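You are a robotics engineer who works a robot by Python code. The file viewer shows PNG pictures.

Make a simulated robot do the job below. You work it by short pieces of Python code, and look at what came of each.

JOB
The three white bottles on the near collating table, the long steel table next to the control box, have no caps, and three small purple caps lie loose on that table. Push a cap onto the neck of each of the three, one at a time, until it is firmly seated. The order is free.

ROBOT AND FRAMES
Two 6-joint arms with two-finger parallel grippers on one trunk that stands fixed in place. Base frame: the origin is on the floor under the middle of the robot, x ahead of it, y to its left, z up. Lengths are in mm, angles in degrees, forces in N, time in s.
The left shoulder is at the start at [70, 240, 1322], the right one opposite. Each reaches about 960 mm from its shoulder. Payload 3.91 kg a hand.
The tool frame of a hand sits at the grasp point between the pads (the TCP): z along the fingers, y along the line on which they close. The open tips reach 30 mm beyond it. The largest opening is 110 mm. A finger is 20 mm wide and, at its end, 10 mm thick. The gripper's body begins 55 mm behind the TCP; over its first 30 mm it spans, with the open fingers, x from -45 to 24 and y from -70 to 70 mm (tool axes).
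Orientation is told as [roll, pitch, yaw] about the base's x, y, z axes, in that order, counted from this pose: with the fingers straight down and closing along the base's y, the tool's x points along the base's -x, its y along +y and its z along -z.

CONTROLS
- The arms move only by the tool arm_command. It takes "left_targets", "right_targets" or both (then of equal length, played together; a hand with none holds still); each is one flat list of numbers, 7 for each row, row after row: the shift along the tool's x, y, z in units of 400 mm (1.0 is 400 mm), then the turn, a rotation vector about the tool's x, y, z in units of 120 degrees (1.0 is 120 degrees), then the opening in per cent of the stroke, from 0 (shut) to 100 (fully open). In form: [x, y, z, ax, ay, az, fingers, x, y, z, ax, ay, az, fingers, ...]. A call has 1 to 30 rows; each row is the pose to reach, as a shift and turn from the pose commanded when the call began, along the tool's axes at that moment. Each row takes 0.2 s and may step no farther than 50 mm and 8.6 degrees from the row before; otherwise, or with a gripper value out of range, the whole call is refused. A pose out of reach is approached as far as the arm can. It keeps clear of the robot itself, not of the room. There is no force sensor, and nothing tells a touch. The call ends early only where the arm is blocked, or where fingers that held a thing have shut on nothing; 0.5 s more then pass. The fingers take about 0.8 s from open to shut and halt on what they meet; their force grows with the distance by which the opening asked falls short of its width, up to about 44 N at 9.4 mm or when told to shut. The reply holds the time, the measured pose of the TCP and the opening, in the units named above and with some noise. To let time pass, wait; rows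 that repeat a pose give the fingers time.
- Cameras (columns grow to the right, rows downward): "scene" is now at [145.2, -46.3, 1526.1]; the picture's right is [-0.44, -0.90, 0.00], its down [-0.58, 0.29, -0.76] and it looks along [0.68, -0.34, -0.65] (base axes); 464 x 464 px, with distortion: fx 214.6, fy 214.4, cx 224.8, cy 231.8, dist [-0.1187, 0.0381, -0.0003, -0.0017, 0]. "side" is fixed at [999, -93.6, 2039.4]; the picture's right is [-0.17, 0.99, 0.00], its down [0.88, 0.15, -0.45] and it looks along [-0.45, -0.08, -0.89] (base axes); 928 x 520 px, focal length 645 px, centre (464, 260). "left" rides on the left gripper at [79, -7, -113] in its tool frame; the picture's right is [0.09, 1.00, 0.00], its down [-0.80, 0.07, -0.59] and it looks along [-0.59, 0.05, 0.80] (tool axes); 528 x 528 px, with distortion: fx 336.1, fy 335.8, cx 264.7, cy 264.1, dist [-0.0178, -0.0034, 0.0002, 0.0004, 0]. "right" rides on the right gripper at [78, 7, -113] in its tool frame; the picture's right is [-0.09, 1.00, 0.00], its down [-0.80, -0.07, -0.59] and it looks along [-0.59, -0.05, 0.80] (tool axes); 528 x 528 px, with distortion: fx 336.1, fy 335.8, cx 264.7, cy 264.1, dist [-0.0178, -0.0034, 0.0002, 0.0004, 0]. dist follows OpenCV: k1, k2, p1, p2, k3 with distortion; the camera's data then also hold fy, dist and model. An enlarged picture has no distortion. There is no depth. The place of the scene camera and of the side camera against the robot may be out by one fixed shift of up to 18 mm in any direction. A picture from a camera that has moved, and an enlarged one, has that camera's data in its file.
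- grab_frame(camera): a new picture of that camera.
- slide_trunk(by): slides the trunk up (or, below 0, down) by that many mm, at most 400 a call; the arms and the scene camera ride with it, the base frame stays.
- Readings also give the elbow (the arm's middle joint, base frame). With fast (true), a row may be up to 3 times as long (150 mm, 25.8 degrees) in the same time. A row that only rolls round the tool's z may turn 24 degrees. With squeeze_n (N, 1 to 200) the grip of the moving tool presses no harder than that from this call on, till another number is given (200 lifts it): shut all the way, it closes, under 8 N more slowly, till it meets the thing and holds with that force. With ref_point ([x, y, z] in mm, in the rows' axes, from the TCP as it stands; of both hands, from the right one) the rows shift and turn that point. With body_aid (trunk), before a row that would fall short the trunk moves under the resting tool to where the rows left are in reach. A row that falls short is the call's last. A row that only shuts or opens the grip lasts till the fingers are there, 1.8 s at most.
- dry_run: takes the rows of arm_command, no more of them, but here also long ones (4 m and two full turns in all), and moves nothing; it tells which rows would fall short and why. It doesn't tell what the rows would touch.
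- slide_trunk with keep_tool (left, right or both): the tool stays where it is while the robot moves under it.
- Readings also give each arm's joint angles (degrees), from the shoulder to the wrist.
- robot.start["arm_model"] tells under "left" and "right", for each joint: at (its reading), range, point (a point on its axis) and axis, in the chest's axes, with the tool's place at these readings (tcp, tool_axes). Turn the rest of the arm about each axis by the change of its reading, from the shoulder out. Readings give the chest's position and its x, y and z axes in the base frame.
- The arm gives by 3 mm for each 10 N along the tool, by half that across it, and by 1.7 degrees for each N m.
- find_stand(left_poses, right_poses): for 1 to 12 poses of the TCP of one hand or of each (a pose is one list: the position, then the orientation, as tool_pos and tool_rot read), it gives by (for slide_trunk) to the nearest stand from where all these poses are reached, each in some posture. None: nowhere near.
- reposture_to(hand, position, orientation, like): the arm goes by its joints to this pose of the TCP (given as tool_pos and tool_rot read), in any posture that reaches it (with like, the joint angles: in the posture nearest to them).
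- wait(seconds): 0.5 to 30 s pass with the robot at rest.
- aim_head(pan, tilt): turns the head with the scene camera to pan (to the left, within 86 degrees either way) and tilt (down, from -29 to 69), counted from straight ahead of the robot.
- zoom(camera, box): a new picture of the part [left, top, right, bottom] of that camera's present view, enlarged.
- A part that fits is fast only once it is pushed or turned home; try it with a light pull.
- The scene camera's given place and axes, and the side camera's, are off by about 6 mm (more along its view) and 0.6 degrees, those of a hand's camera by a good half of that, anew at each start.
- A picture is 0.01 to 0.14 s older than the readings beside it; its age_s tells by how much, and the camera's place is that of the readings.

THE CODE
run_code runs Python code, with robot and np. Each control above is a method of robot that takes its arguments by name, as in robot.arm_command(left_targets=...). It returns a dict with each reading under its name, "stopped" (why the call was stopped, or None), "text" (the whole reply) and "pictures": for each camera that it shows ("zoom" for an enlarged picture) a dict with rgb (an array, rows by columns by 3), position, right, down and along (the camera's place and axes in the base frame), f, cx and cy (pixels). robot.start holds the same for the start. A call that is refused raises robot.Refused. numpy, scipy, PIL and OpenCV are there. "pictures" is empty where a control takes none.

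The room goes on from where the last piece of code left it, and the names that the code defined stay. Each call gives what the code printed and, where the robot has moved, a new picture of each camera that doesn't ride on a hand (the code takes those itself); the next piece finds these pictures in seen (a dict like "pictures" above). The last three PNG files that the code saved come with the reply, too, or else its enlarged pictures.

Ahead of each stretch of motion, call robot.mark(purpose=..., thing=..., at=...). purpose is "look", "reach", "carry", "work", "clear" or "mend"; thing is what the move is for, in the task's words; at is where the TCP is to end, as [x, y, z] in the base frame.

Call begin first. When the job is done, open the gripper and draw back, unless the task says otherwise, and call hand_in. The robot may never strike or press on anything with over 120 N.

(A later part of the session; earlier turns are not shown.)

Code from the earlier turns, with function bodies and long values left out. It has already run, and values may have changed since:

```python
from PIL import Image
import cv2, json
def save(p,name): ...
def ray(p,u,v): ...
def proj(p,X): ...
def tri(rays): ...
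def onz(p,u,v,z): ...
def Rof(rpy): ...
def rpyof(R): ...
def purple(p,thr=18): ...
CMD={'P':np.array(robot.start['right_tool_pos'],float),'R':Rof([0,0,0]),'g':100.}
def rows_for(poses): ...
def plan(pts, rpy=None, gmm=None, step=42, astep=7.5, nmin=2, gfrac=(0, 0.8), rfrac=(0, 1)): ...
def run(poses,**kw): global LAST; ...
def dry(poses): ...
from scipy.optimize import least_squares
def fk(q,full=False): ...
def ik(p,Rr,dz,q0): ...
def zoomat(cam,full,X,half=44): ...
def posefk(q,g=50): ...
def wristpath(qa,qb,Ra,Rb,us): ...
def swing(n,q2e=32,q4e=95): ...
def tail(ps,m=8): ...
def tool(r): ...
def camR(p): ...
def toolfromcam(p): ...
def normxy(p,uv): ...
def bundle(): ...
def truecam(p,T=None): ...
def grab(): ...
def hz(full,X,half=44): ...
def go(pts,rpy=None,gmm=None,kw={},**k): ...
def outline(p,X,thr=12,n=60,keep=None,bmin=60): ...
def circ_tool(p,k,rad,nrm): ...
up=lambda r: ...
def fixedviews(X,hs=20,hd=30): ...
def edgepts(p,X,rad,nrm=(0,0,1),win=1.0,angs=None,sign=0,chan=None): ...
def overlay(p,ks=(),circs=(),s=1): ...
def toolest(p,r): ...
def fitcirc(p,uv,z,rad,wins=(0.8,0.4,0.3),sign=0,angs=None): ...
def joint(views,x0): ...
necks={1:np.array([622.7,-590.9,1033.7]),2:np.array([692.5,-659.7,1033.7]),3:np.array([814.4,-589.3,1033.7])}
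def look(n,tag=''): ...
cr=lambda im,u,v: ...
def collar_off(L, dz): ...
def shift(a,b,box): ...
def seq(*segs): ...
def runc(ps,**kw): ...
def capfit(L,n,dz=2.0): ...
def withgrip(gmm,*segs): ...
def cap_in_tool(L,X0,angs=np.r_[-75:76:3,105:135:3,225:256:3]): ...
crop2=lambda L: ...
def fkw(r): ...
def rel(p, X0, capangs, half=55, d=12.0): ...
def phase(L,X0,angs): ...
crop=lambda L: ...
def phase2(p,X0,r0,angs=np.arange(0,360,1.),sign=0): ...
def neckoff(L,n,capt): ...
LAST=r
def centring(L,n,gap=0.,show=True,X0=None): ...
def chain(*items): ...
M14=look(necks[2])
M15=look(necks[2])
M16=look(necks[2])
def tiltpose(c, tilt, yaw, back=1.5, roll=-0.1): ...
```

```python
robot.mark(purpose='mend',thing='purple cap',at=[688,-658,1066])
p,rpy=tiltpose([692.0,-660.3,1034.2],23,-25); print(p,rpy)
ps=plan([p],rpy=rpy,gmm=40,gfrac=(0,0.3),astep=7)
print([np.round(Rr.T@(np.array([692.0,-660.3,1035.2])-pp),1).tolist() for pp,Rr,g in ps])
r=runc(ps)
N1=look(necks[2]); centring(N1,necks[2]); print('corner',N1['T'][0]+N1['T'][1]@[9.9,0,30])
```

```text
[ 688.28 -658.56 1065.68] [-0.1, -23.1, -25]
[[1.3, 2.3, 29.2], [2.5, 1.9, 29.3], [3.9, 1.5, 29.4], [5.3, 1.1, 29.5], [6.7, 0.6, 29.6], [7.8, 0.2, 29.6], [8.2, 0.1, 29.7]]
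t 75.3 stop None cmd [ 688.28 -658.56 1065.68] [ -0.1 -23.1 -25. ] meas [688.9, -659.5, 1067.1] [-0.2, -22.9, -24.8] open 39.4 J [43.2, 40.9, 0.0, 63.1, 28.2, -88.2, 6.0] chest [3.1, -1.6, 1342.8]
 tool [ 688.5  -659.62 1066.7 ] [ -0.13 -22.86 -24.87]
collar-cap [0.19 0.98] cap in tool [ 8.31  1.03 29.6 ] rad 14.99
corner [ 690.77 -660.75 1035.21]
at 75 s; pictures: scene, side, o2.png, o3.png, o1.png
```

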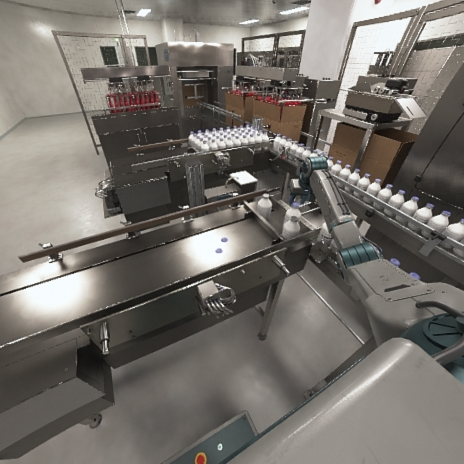

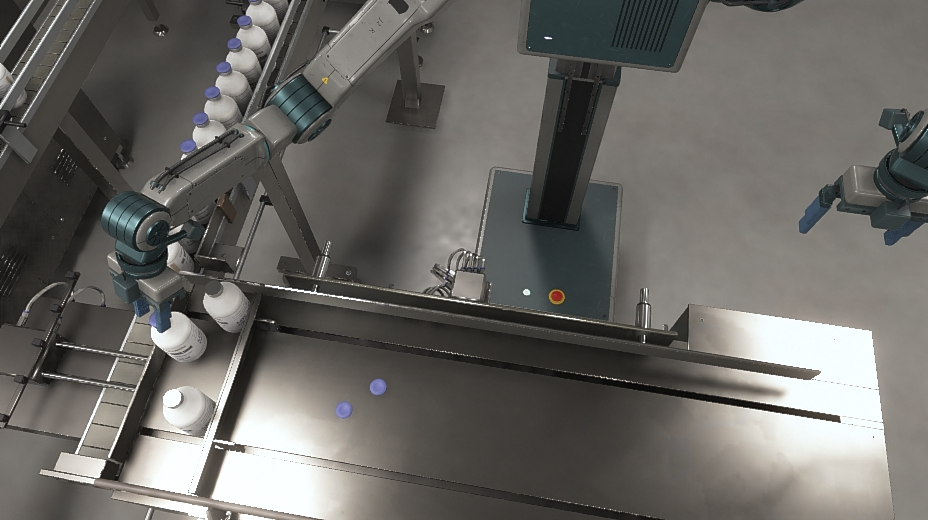

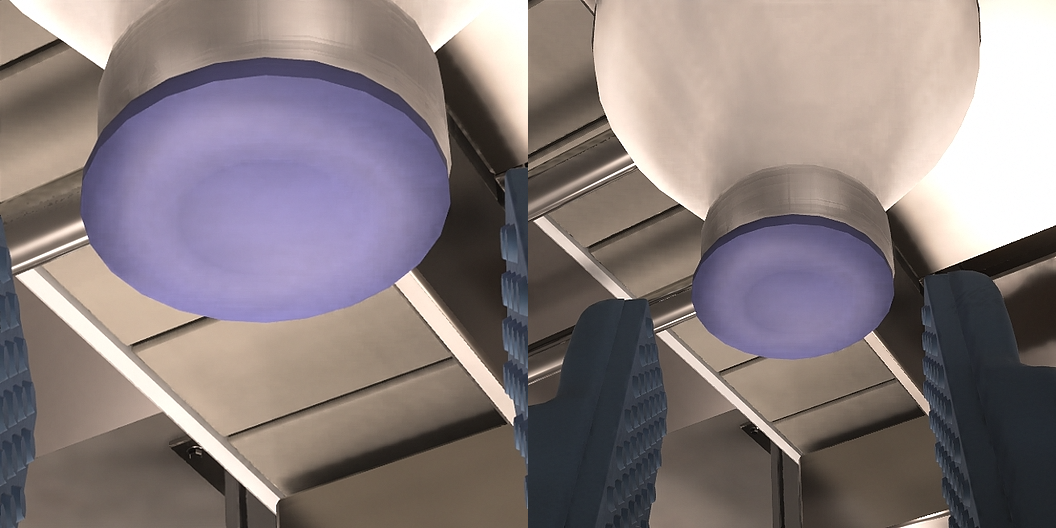

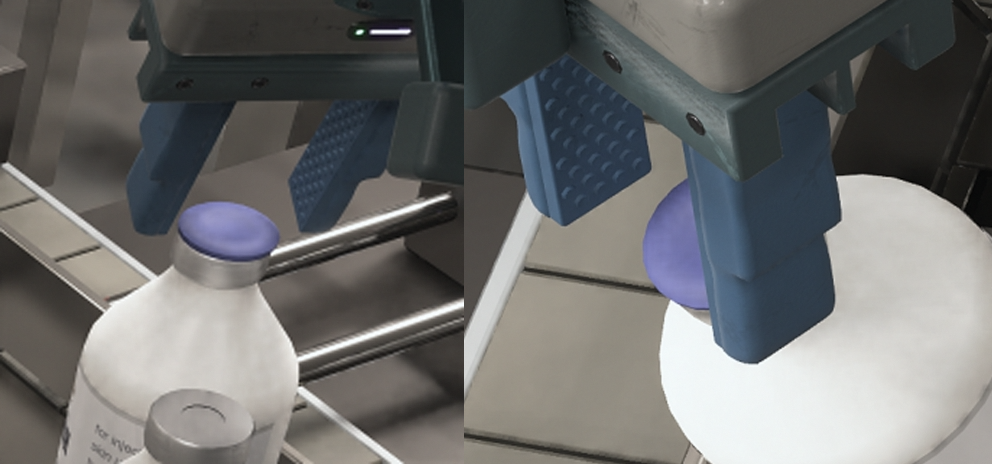

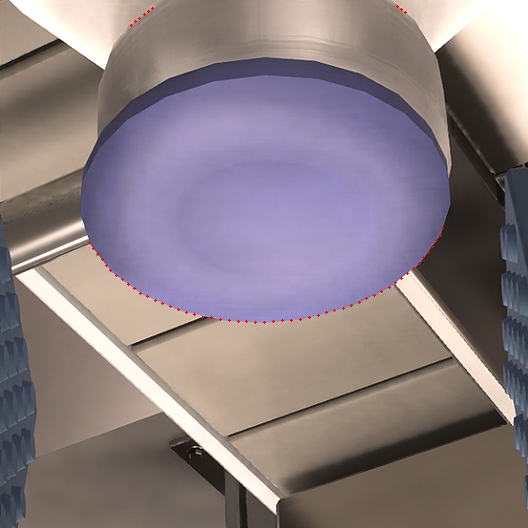

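```python
def look(n,tag=''):
    g=grab(); T=toolest(g,LAST); print(tag,'tool',T[0],rpyof(T[1]))
    dv=-16 if rpyof(T[1])[1]<-5 else 0
    a=robot.zoom(camera='right',box=[219,170+dv,307,258+dv])['pictures']['zoom']; w=robot.zoom(camera='right',box=[185,115+dv,345,275+dv])['pictures']['zoom']
    Image.fromarray(np.hstack([a['rgb'],w['rgb']])).save('o2.png'); f=fixedviews(n,hs=14)
    return dict(full=g,T=T,z=a,w=w,scene=f[0],side=f[1],read=LAST)
r=runc(chain(dict(pts=[CMD['P']+[0.35,0.75,-1.5]],nmin=2,gmm=35),0),squeeze_n=14)
N2=look(necks[2]); centring(N2,necks[2]); print('corner',N2['T'][0]+N2['T'][1]@[9.9,0,30])
print('outline',shift(M14['side'],N2['side'],(370,410,560,515)))
```

```text
t 76.5 stop None cmd [ 688.63 -657.81 1064.18] [ -0.1 -23.1 -25. ] meas [687.9, -657.8, 1063.6] [-0.2, -22.9, -24.8] open 29.0 J [42.9, 40.8, 0.0, 63.2, 28.2, -88.0, 6.1] chest [3.0, -1.5, 1342.8]
 tool [ 688.45 -657.9  1063.98] [ -0.12 -22.97 -24.86]
collar-cap [-0.5   0.32] cap in tool [ 6.45 -0.04 27.44] rad 15.0
corner [ 690.78 -659.05 1032.5 ]
outline (array([-0.21,  0.05]), 0.998)
at 77 s; pictures: scene, side, o2.png, o3.png, o1.png
```

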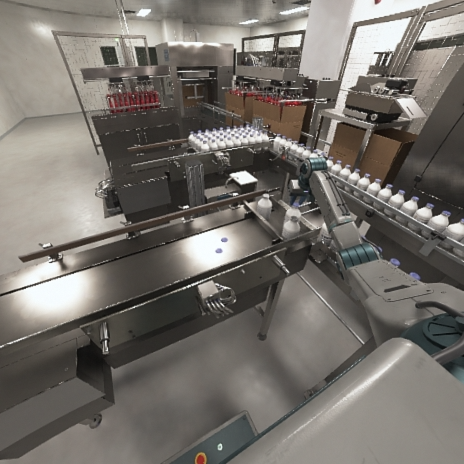

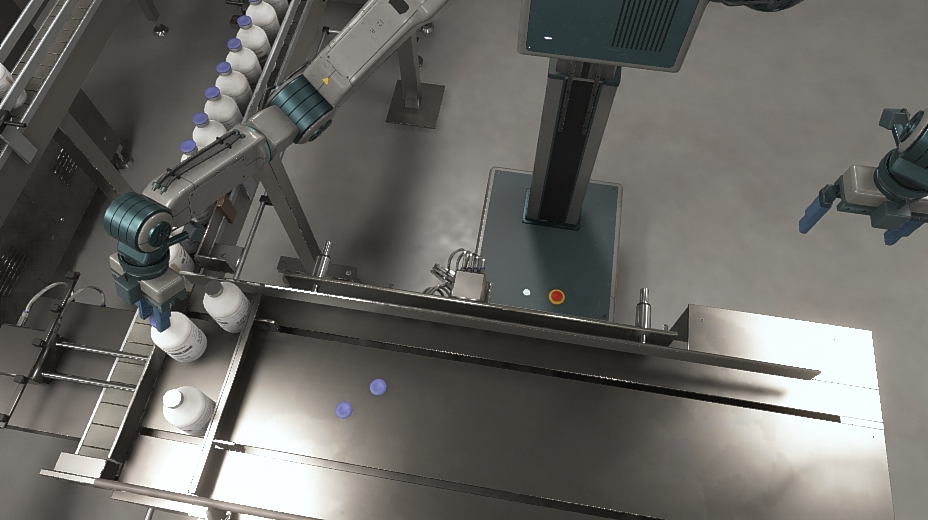

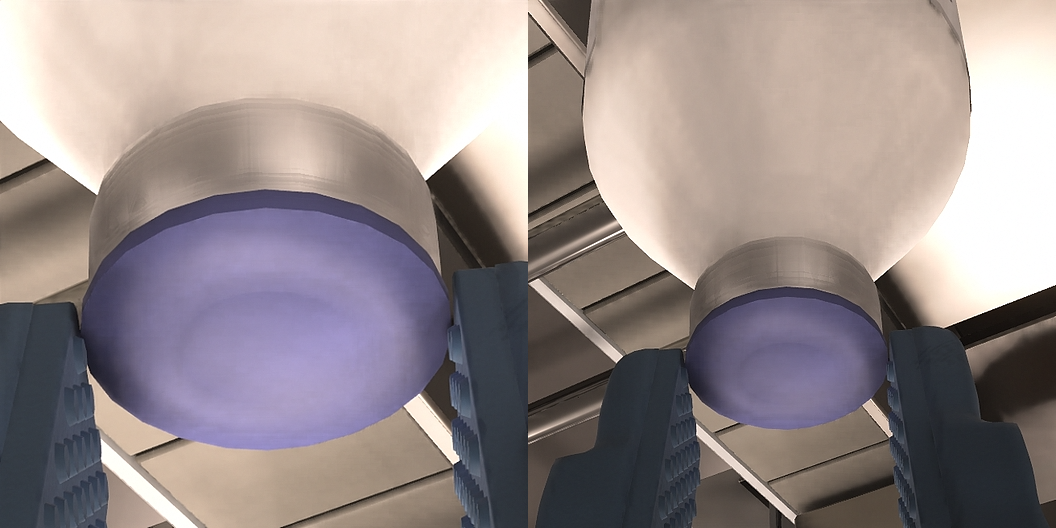

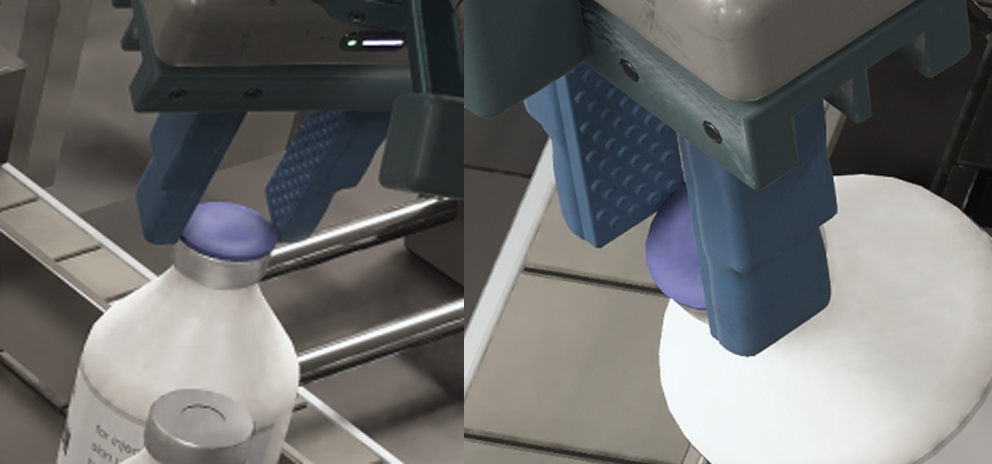

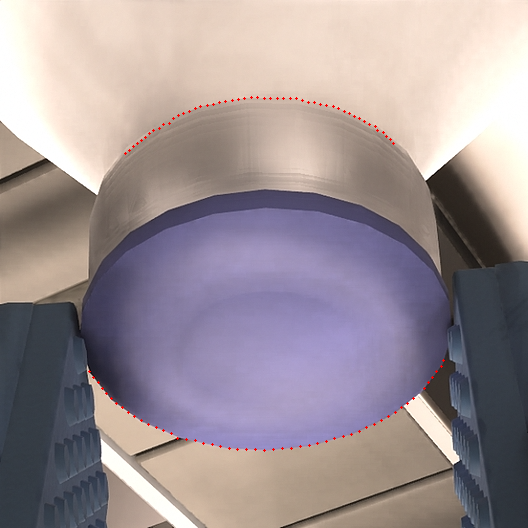

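```python
CAPT=np.array([6.45,0,27.44])
robot.mark(purpose='carry',thing='purple cap',at=[809.5,-587,1064])
r=runc(plan([CMD['P']+[0,0,8]],nmin=3))
N3=look(necks[2]); print('outline',shift(M14['side'],N3['side'],(370,410,560,515)))
```

```text
t 77.6 stop None cmd [ 688.63 -657.81 1072.18] [ -0.1 -23.1 -25. ] meas [687.7, -658.1, 1072.8] [-0.1, -23.1, -24.8] open 29.2 J [43.4, 41.0, 0.0, 63.9, 28.2, -88.9, 6.3] chest [3.2, -1.6, 1342.8]
 tool [ 688.24 -657.92 1072.79] [ -0.12 -23.13 -24.88]
outline (array([-1.24,  1.16]), 0.993)
at 78 s; pictures: scene, side, o2.png, o3.png
```

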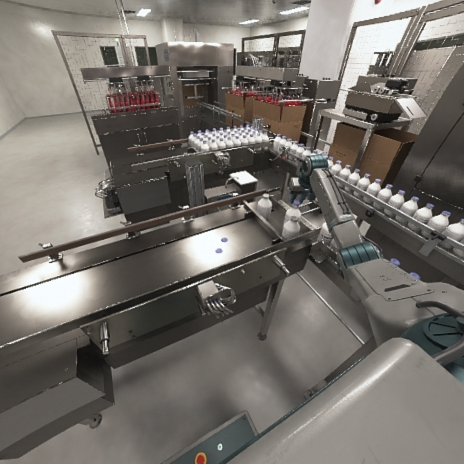

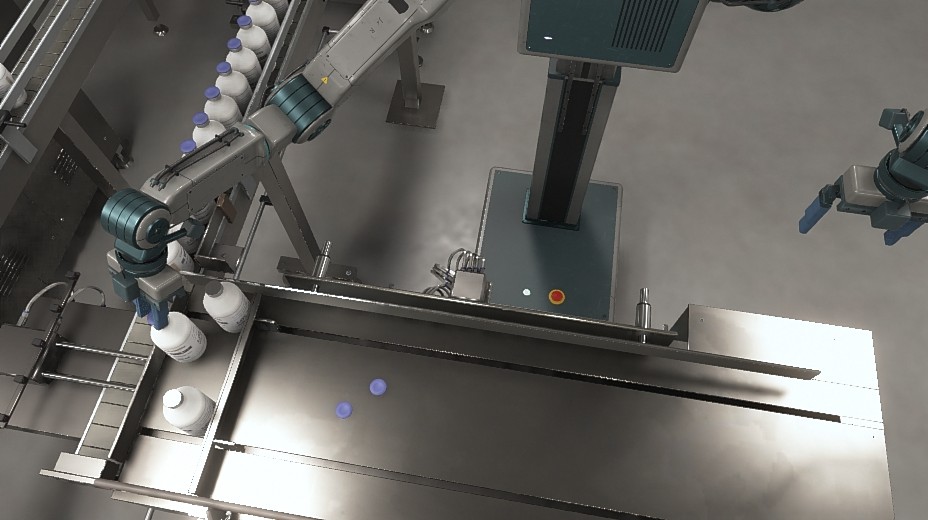

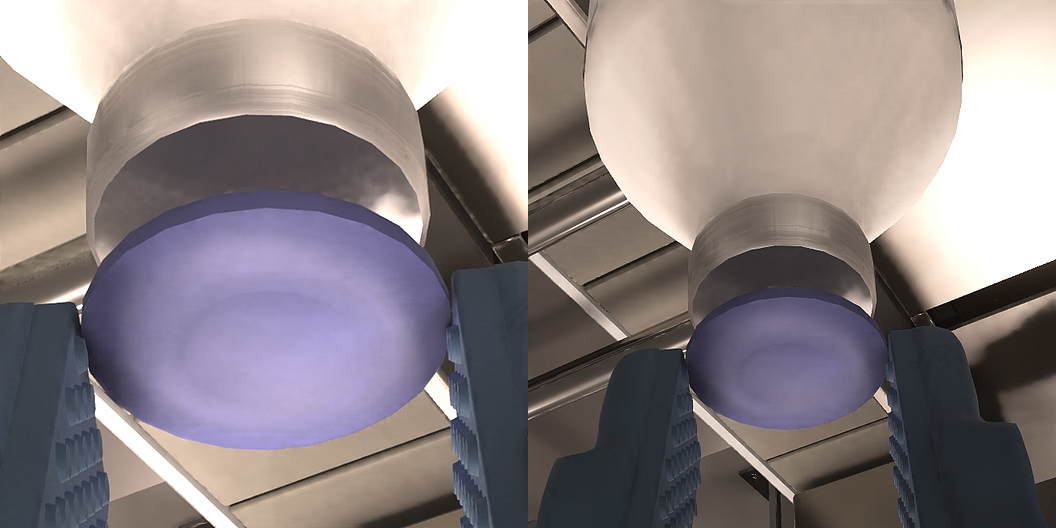

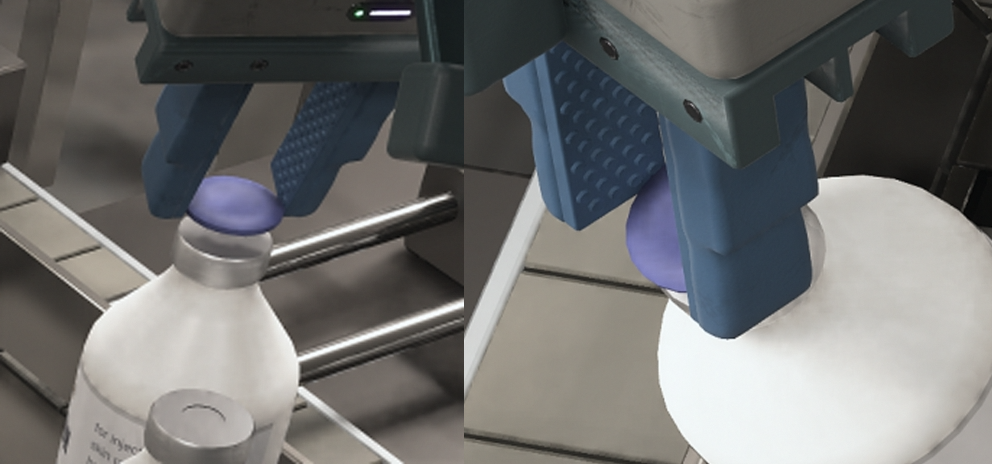

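```python
Xc=N2['T'][0]+N2['T'][1]@CAPT; tgt=np.array([688.63,-657.81,1064.18])+necks[3]+[0,0,1.9+6]-Xc; print(Xc,tgt)
r=runc(plan([CMD['P']+[5,3,28],tgt+[-8,-4,32],tgt],step=30))
N4=look(necks[3]); print(cap_in_tool(N4,N4['T'][0]+N4['T'][1]@CAPT,angs=np.r_[-100:51:3])); d=neckoff(N4,necks[3],CAPT)
```

```text
[ 692.76 -659.96 1036.2 ] [ 809.47 -586.85 1070.18]
t 79.5 stop None cmd [ 809.47 -586.85 1070.18] [ -0.1 -23.1 -25. ] meas [809.1, -585.9, 1070.9] [-0.1, -23.1, -24.8] open 29.2 J [63.4, 26.2, 0.0, 36.2, 10.1, -78.5, 3.6] chest [3.2, -1.5, 1342.8]
 tool [ 808.88 -586.35 1071.44] [ -0.11 -23.08 -24.85]
[ 6.72 -0.01 26.87]
neck [ 813.39 -588.71 1034.3 ] neck-cap [ 0.15 -0.28 -9.37]
at 79 s; pictures: scene, side, o2.png, o3.png, o1.png
```

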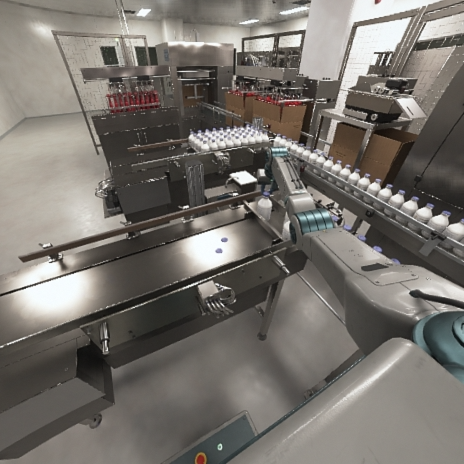

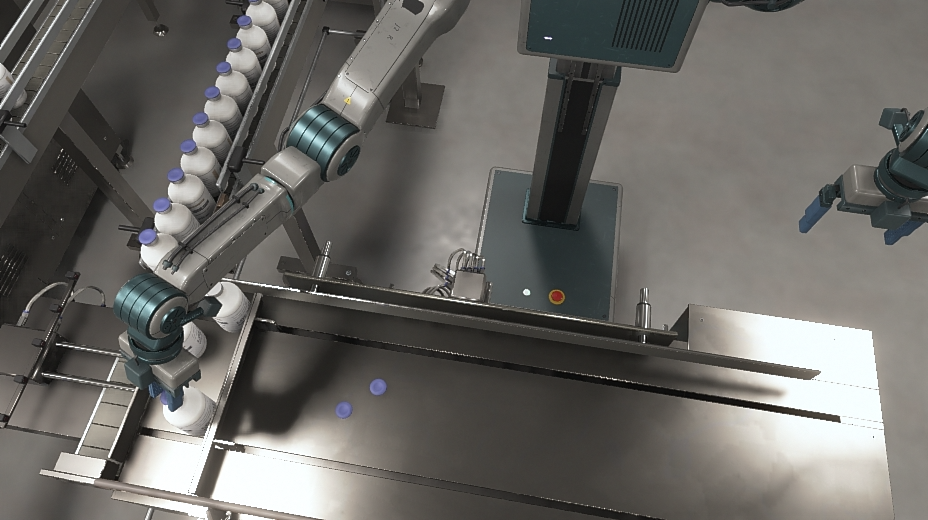

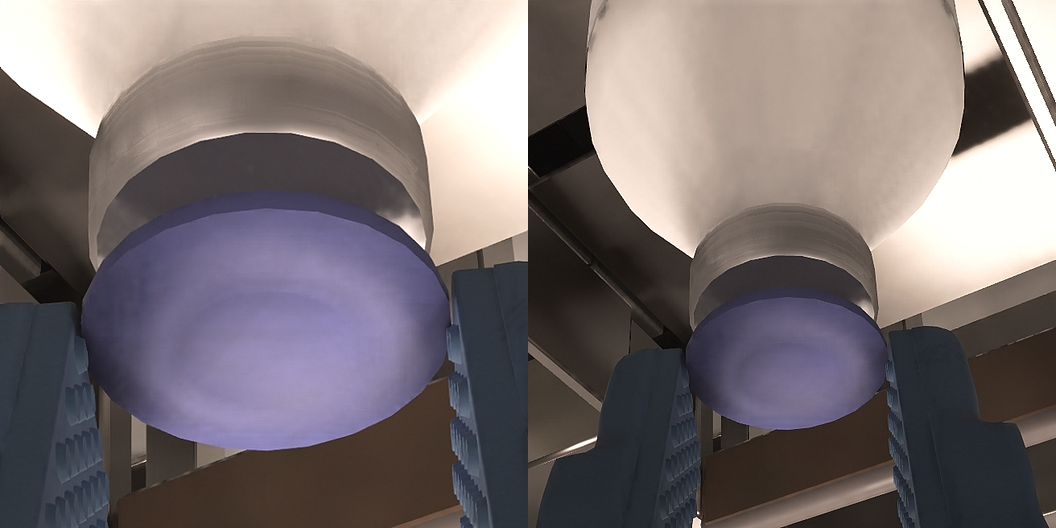

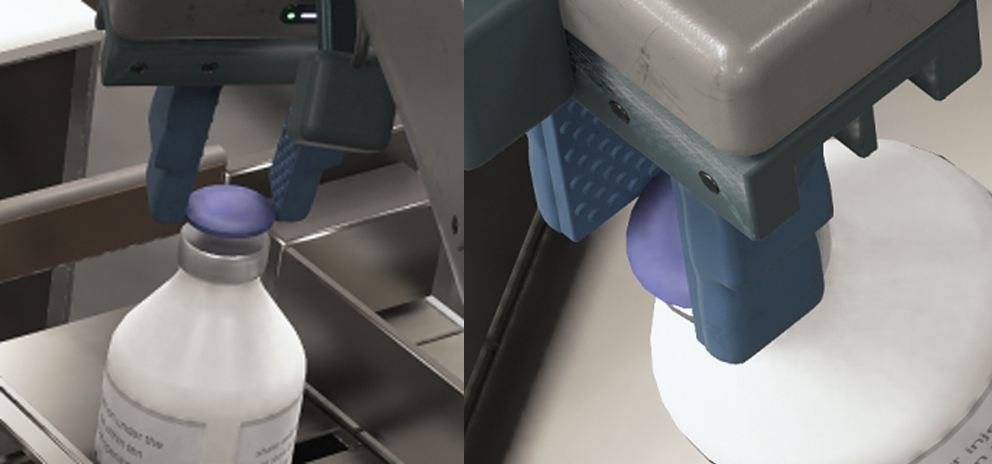

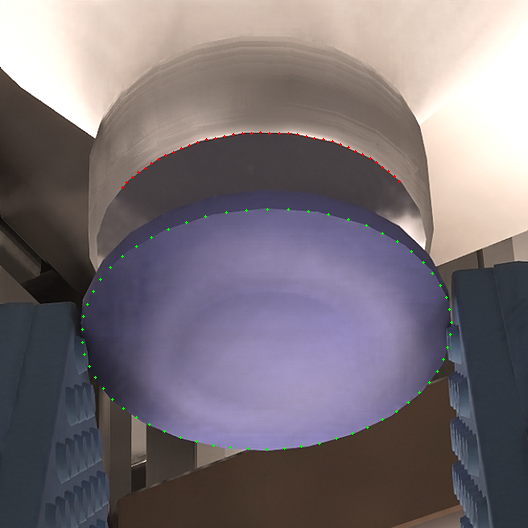

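```python
r=runc(plan([CMD['P']+[0.1,-0.3,-3],CMD['P']+[0.1,-0.3,-7.0]],nmin=4))
N5=look(necks[3]); centring(N5,necks[3]); print('outline',shift(N4['side'],N5['side'],(370,410,560,515)))
```

```text
t 80.5 stop None cmd [ 809.57 -587.15 1063.18] [ -0.1 -23.1 -25. ] meas [809.7, -586.4, 1065.5] [-0.2, -23.2, -24.8] open 29.2 J [63.0, 26.2, 0.0, 35.7, 10.2, -77.7, 3.6] chest [4.5, 0.7, 1341.4]
 tool [ 809.61 -587.22 1065.54] [ -0.16 -23.15 -24.85]
collar-cap [-0.81  0.37] cap in tool [ 4.97 -0.17 29.78] rad 15.22
outline (array([ 1.66, -3.54]), 0.996)
at 81 s; pictures: scene, side, o2.png, o3.png, o1.png
```

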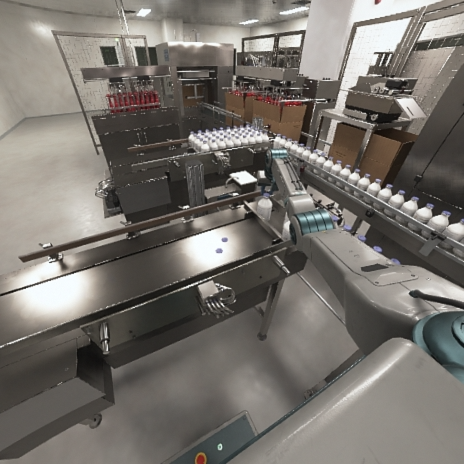

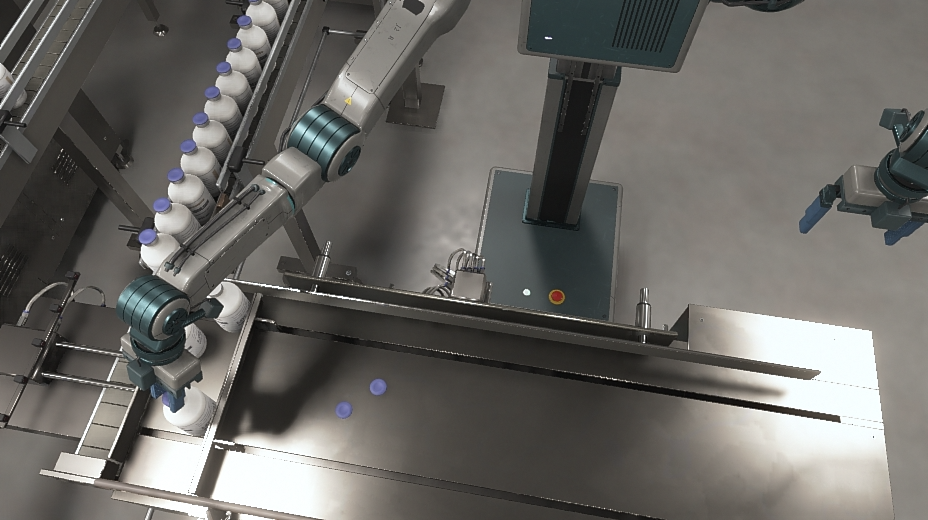

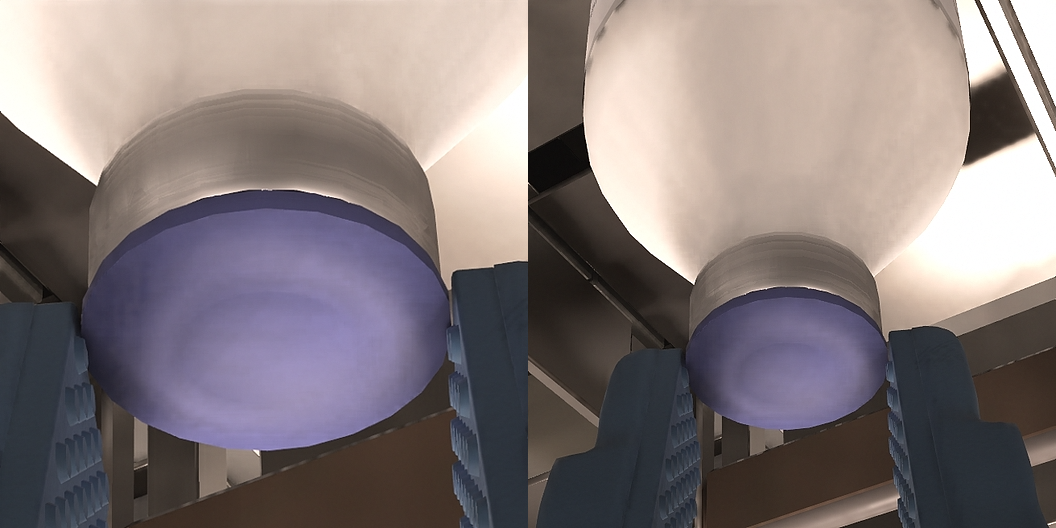

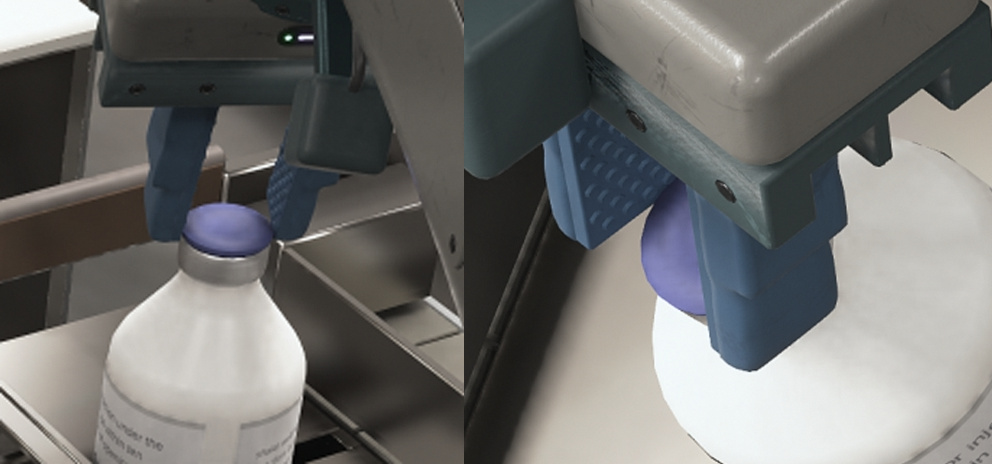

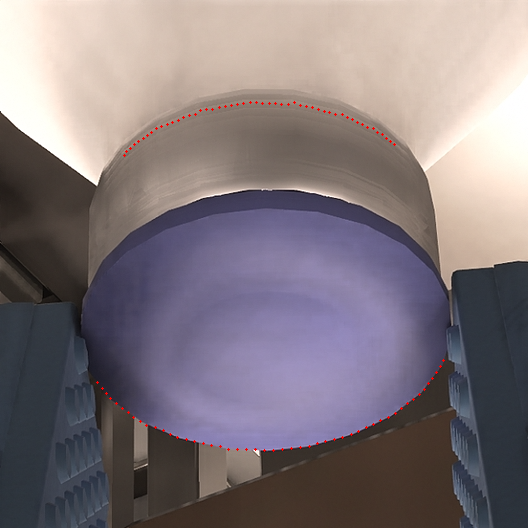

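```python
robot.mark(purpose='work',thing='purple cap on the bottle neck',at=[811,-588,1069])
p,rpy=tiltpose(necks[3]+[0,0,3.4+5],23,-25,back=0); print(p)
r=runc(chain(35,dict(pts=[CMD['P']+[0,0,8],p+[0,-0.3,-0.5]],nmin=3)),squeeze_n=200)
N6=look(necks[3]); centring(N6,necks[3]); print('outline',shift(N4['side'],N6['side'],(370,410,560,515)),'corner',N6['T'][0]+N6['T'][1]@[9.9,0,30])
```

```text
[ 811.24 -587.9  1074.18]
t 82.5 stop None cmd [ 811.24 -588.2  1073.68] [ -0.1 -23.1 -25. ] meas [812.4, -588.6, 1074.7] [-0.2, -23.1, -24.8] open 35.1 J [64.3, 26.2, 0.0, 34.9, 9.9, -78.1, 3.3] chest [4.8, 0.4, 1341.4]
 tool [ 812.06 -588.57 1074.71] [ -0.19 -23.08 -24.85]
collar-cap [-0.9   0.59] cap in tool [12.33  0.49 36.61] rad 16.06
outline (array([ 1.87, -3.57]), 0.996) corner [ 814.43 -589.78 1043.23]
at 82 s; pictures: scene, side, o2.png, o3.png, o1.png
```

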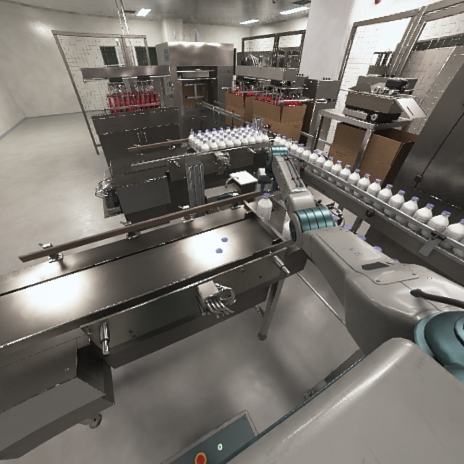

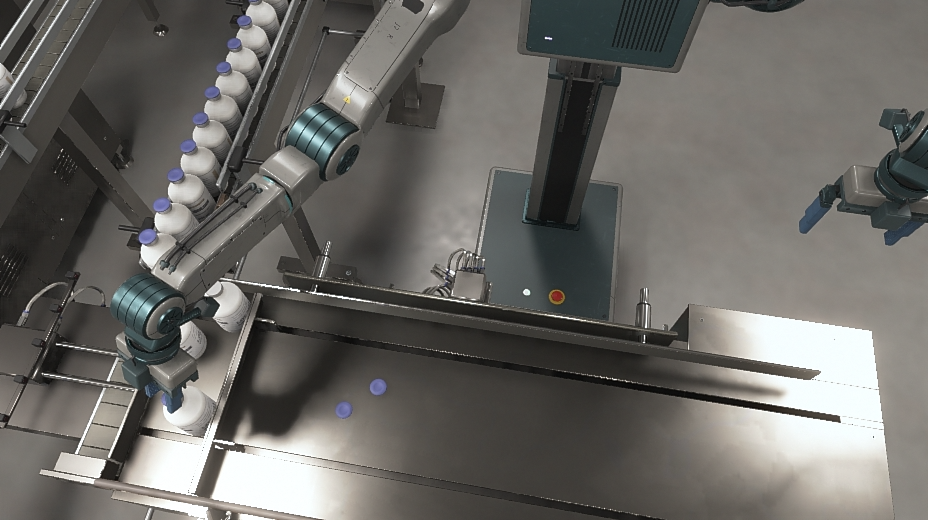

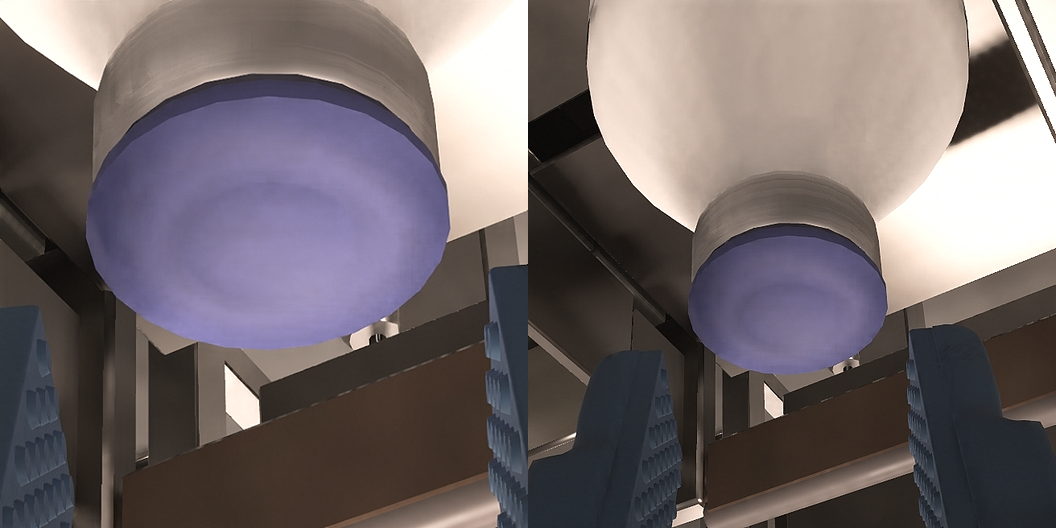

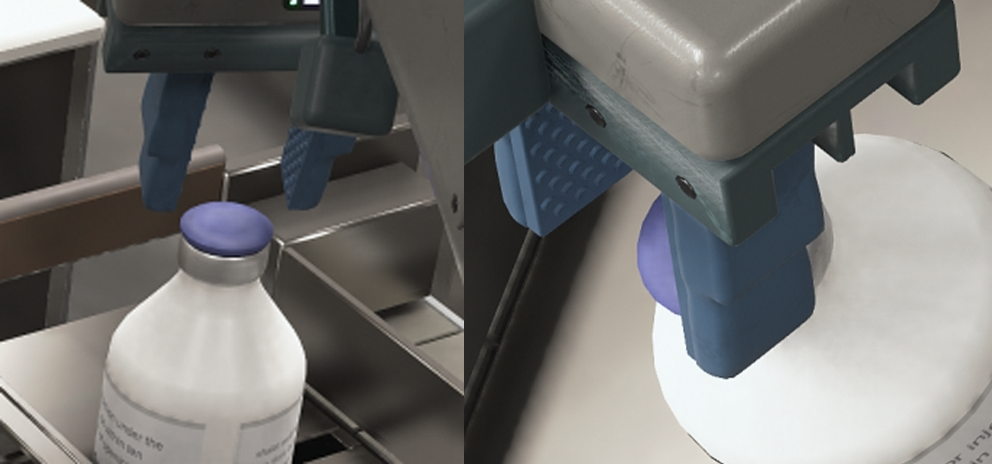

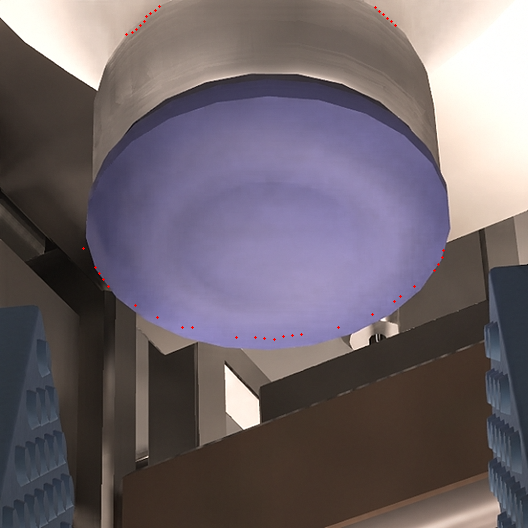

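```python
g=grab(); N6['z2']=hz(g,necks[3]+[0,0,-3])
sc=robot.grab_frame(camera='scene')['pictures']['scene']; s2=zoomat('scene',sc,necks[3]+[3,1,8],6)
Image.fromarray(np.hstack([N6['z2']['rgb'],cv2.resize(s2['rgb'],(528,528))])).save('o2.png')
def circ3d(p,X,nrm,rad=14.97,angs=np.arange(0,360,4),wins=(1.0,.6,.35,.3)):
    nrm=np.array(nrm,float)
    for w in wins:
        K=edgepts(p,X,rad,nrm=nrm,win=w,angs=angs); D=np.array([ray(p,*u)[1] for u in K]); o=p['position']
        def f(x):
            n=np.array([x[3],x[4],1.]); Q=o+D*(((x[:3]-o)@n)/(D@n))[:,None]; return np.linalg.norm(Q-x[:3],axis=1)-rad
        s=least_squares(f,np.r_[X,nrm[:2]/nrm[2]],loss='cauchy',f_scale=.1); X=s.x[:3]; nrm=np.r_[s.x[3:],1.]; nrm/=np.linalg.norm(nrm)
    return X,np.degrees(nrm[:2]),K,np.median(np.abs(s.fun))
ims=[]
for L,key,uv in ((N1,'z',(266,205)),(N2,'z',(266,335)),(N5,'z',(266,335)),(N6,'z',(268,228))):
    p=truecam(L[key],L['T']); X0=onz(p,*uv,1036.5); res=circ3d(p,X0,[0,0,1]); print(res[0],res[1],res[3]); ims.append(overlay(p,[res[2]]))
Image.fromarray(np.vstack([np.hstack(ims[:2]),np.hstack(ims[2:])])).save('o1.png')
c2=lambda L: cv2.resize(L['scene']['rgb'][180:300,165:290],(500,480),interpolation=cv2.INTER_CUBIC)
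Image.fromarray(np.hstack([c2(N1),c2(N5),c2(N6)])).save('o3.png')
```

```text
[ 692.21 -660.24 1036.39] [0.19 0.09] 0.035127871030912416
[ 692.4  -659.78 1036.53] [ 0.18 -0.04] 0.040049844602022766
[ 813.63 -589.18 1038.13] [0.05 0.04] 0.0408158133056995
[ 814.5  -589.15 1037.77] [0.22 0.08] 0.038190670926630865
at 82 s; pictures: o2.png, o1.png, o3.png
```

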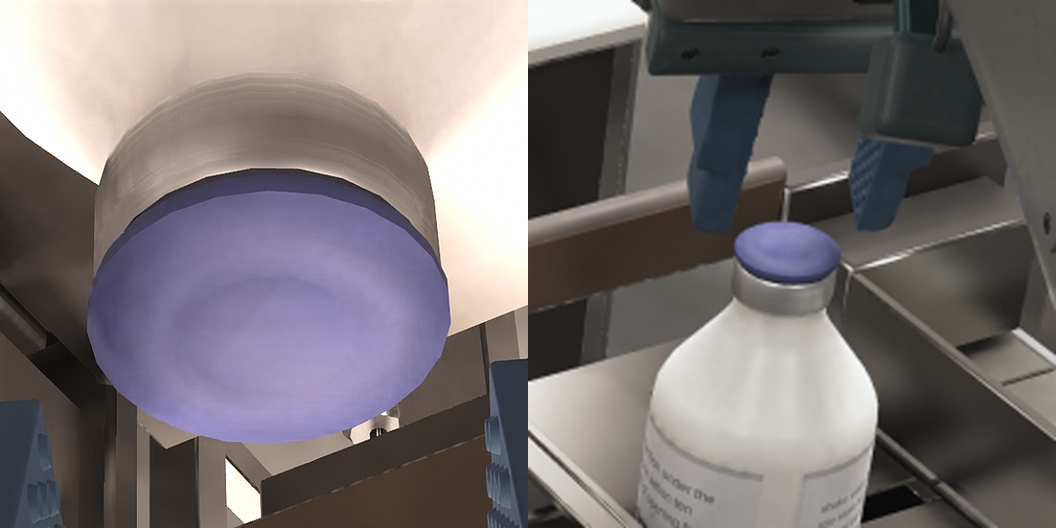

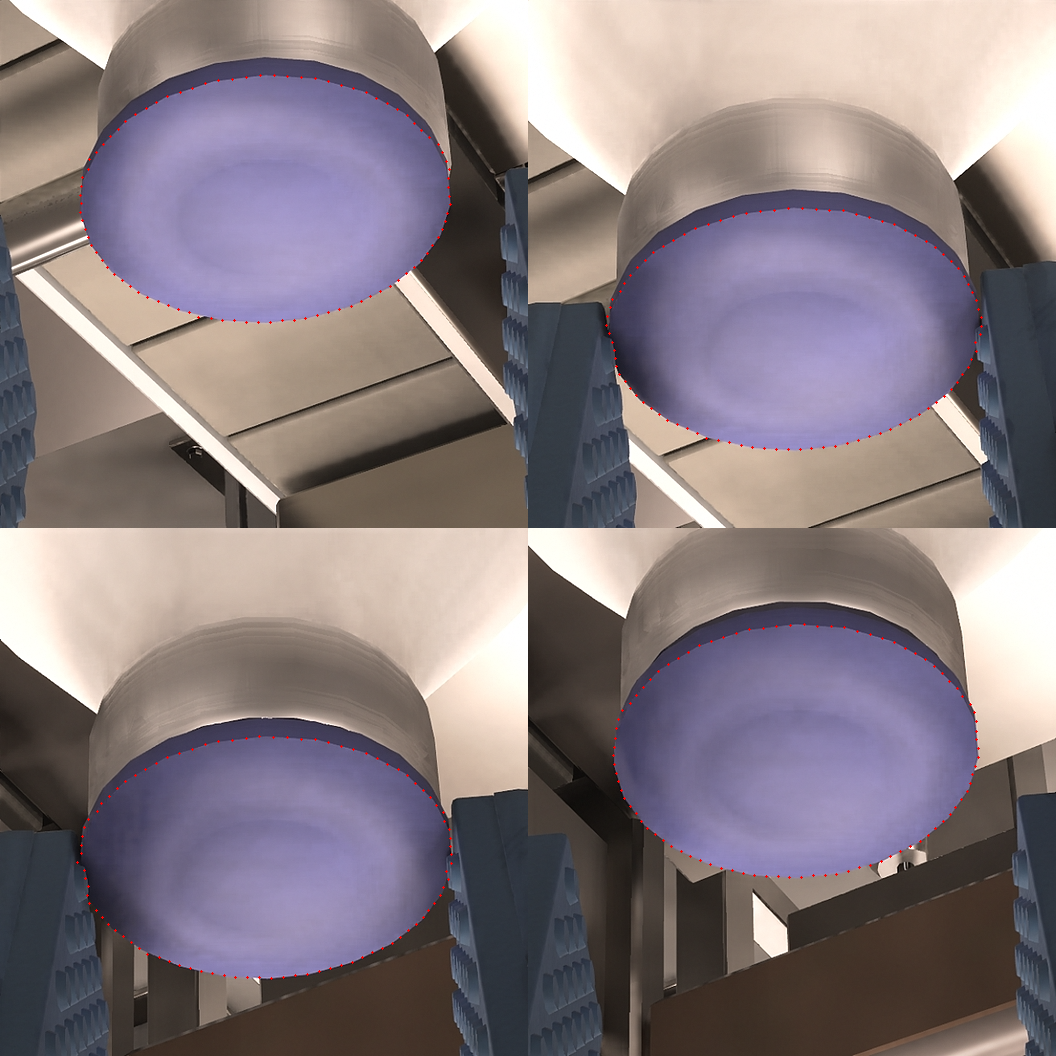

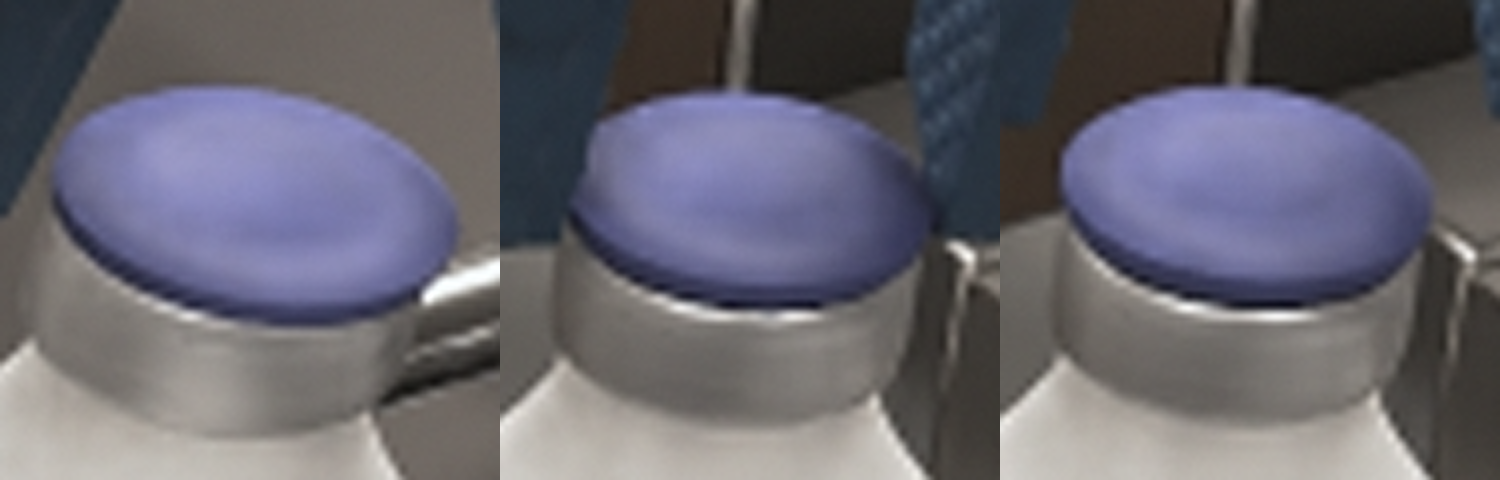

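```python
c3=CMD['P']+[-0.2,0.5,-4.5]; print(c3)
r=runc(chain(4,dict(pts=[c3],nmin=2),dict(pts=[c3+[0,0,-1]+21*np.array([.14,-.12,-1])],rpy=[0.05,-22.5,-25],nmin=6)))
N7=look(necks[3]); print('outline',shift(N6['side'],N7['side'],(370,430,560,515)),'corner',N7['T'][0]+N7['T'][1]@[9.9,0,30])
Image.fromarray(np.hstack([c2(N6),c2(N7)])).save('o1.png')
```

```text
[ 811.04 -587.7  1069.18]
t 84.9 stop None cmd [ 813.98 -590.22 1047.18] [  0.05 -22.5  -25.  ] meas [810.6, -588.5, 1068.7] [-0.2, -23.7, -24.9] open 4.2 J [65.3, 25.9, 0.0, 31.1, 9.4, -75.0, 2.8] chest [-1.7, 4.1, 1341.9]
 tool [ 810.52 -588.33 1068.41] [ -0.19 -23.63 -24.92]
outline (array([-0.23,  0.32]), 0.907) corner [ 813.15 -589.67 1036.96]
at 85 s; pictures: scene, side, o2.png, o3.png, o1.png
```

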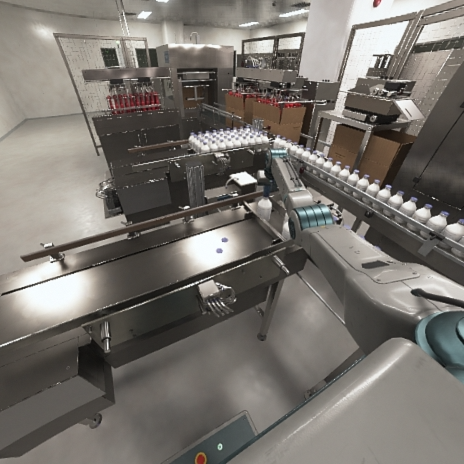

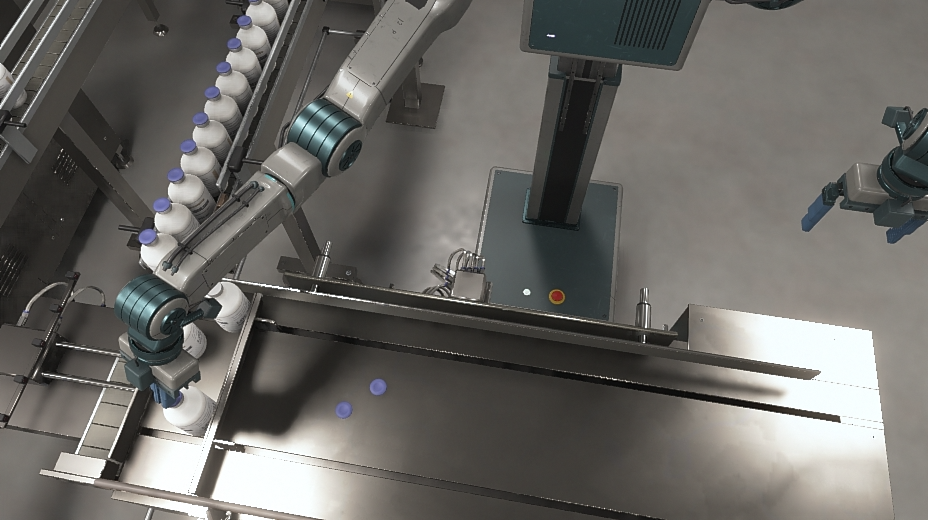

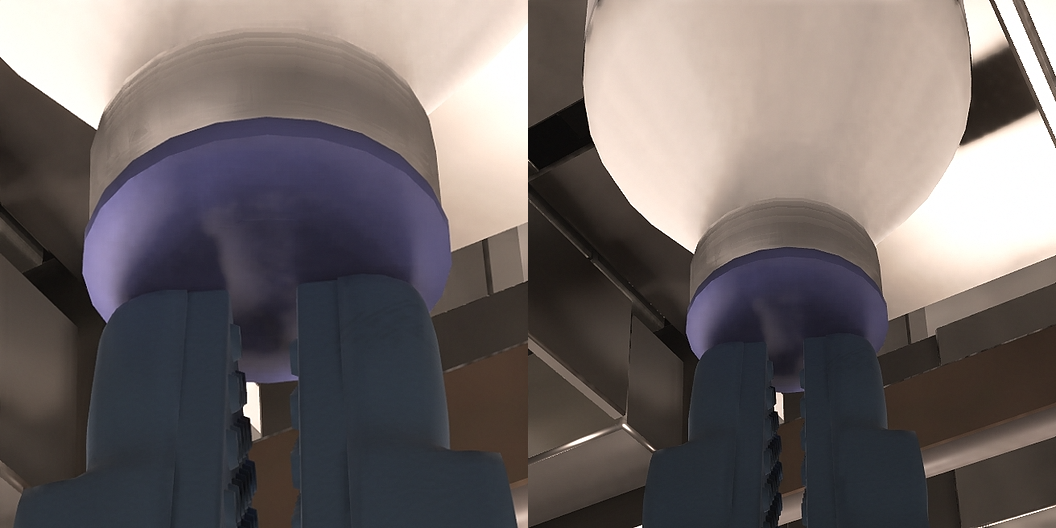

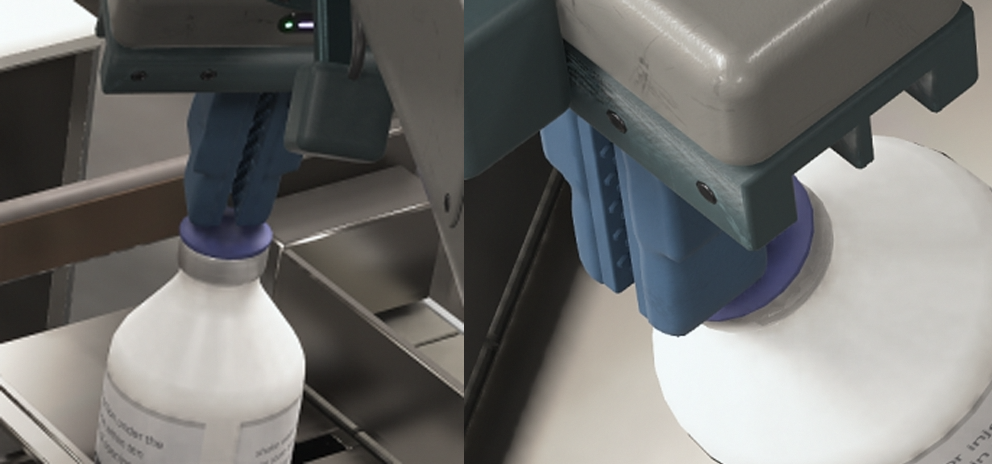

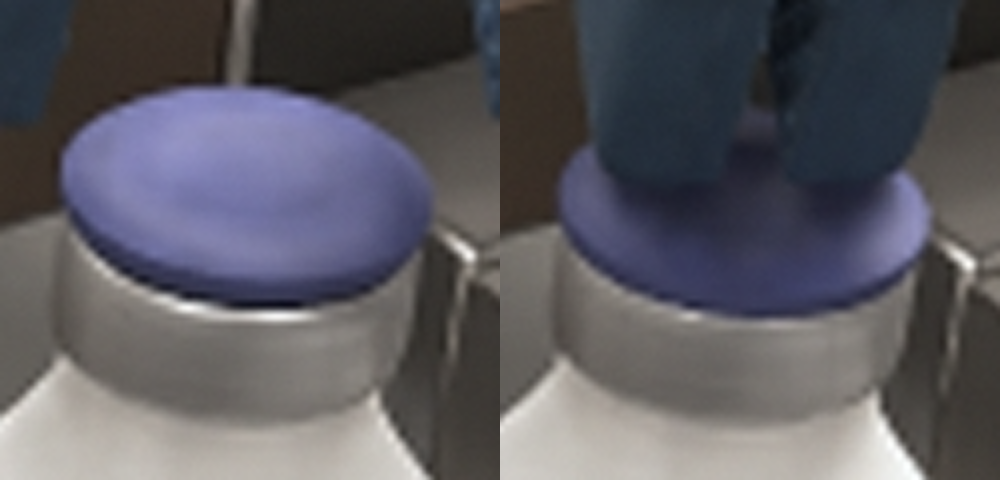

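```python
r=runc(chain(dict(pts=[c3+[0,0,-1]],rpy=[-0.1,-23.1,-25],nmin=5),dict(pts=[c3+[-1,0.5,4]],nmin=2),35))
N8=look(necks[3]); N8['z2']=hz(N8['full'],necks[3]+[0,0,-3])
p=truecam(N8['z'],N8['T']); k=outline(p,necks[3]+[0,0,2]); res=circ3d(p,onz(p,*(k.mean(0)+[0,10]),1036.4),[0,0,1]); print(res[0],res[1],res[3])
print('corner',N8['T'][0]+N8['T'][1]@[9.9,0,30]); centring(dict(N8,z=N8['z2']),necks[3])
Image.fromarray(np.hstack([c2(N6),c2(N8)])).save('o3.png')
Image.fromarray(np.hstack([N6['z2']['rgb'],N8['z2']['rgb'],overlay(p,[res[2]])])).save('o2.png')
```

```text
t 86.9 stop None cmd [ 810.04 -587.2  1073.18] [ -0.1 -23.1 -25. ] meas [810.9, -587.4, 1073.9] [-0.4, -23.0, -24.8] open 35.4 J [63.7, 26.2, 0.0, 35.9, 9.8, -78.7, 3.5] chest [4.3, -0.7, 1341.8]
 tool [ 810.9  -587.95 1073.74] [ -0.37 -22.97 -24.87]
[ 813.23 -588.91 1036.48] [-2.43  1.56] 0.0699788578739291
corner [ 813.18 -589.21 1042.26]
collar-cap [-0.05  0.1 ] cap in tool [11.22  0.25 36.02] rad 14.99
at 87 s; pictures: scene, side, o1.png, o3.png, o2.png
```

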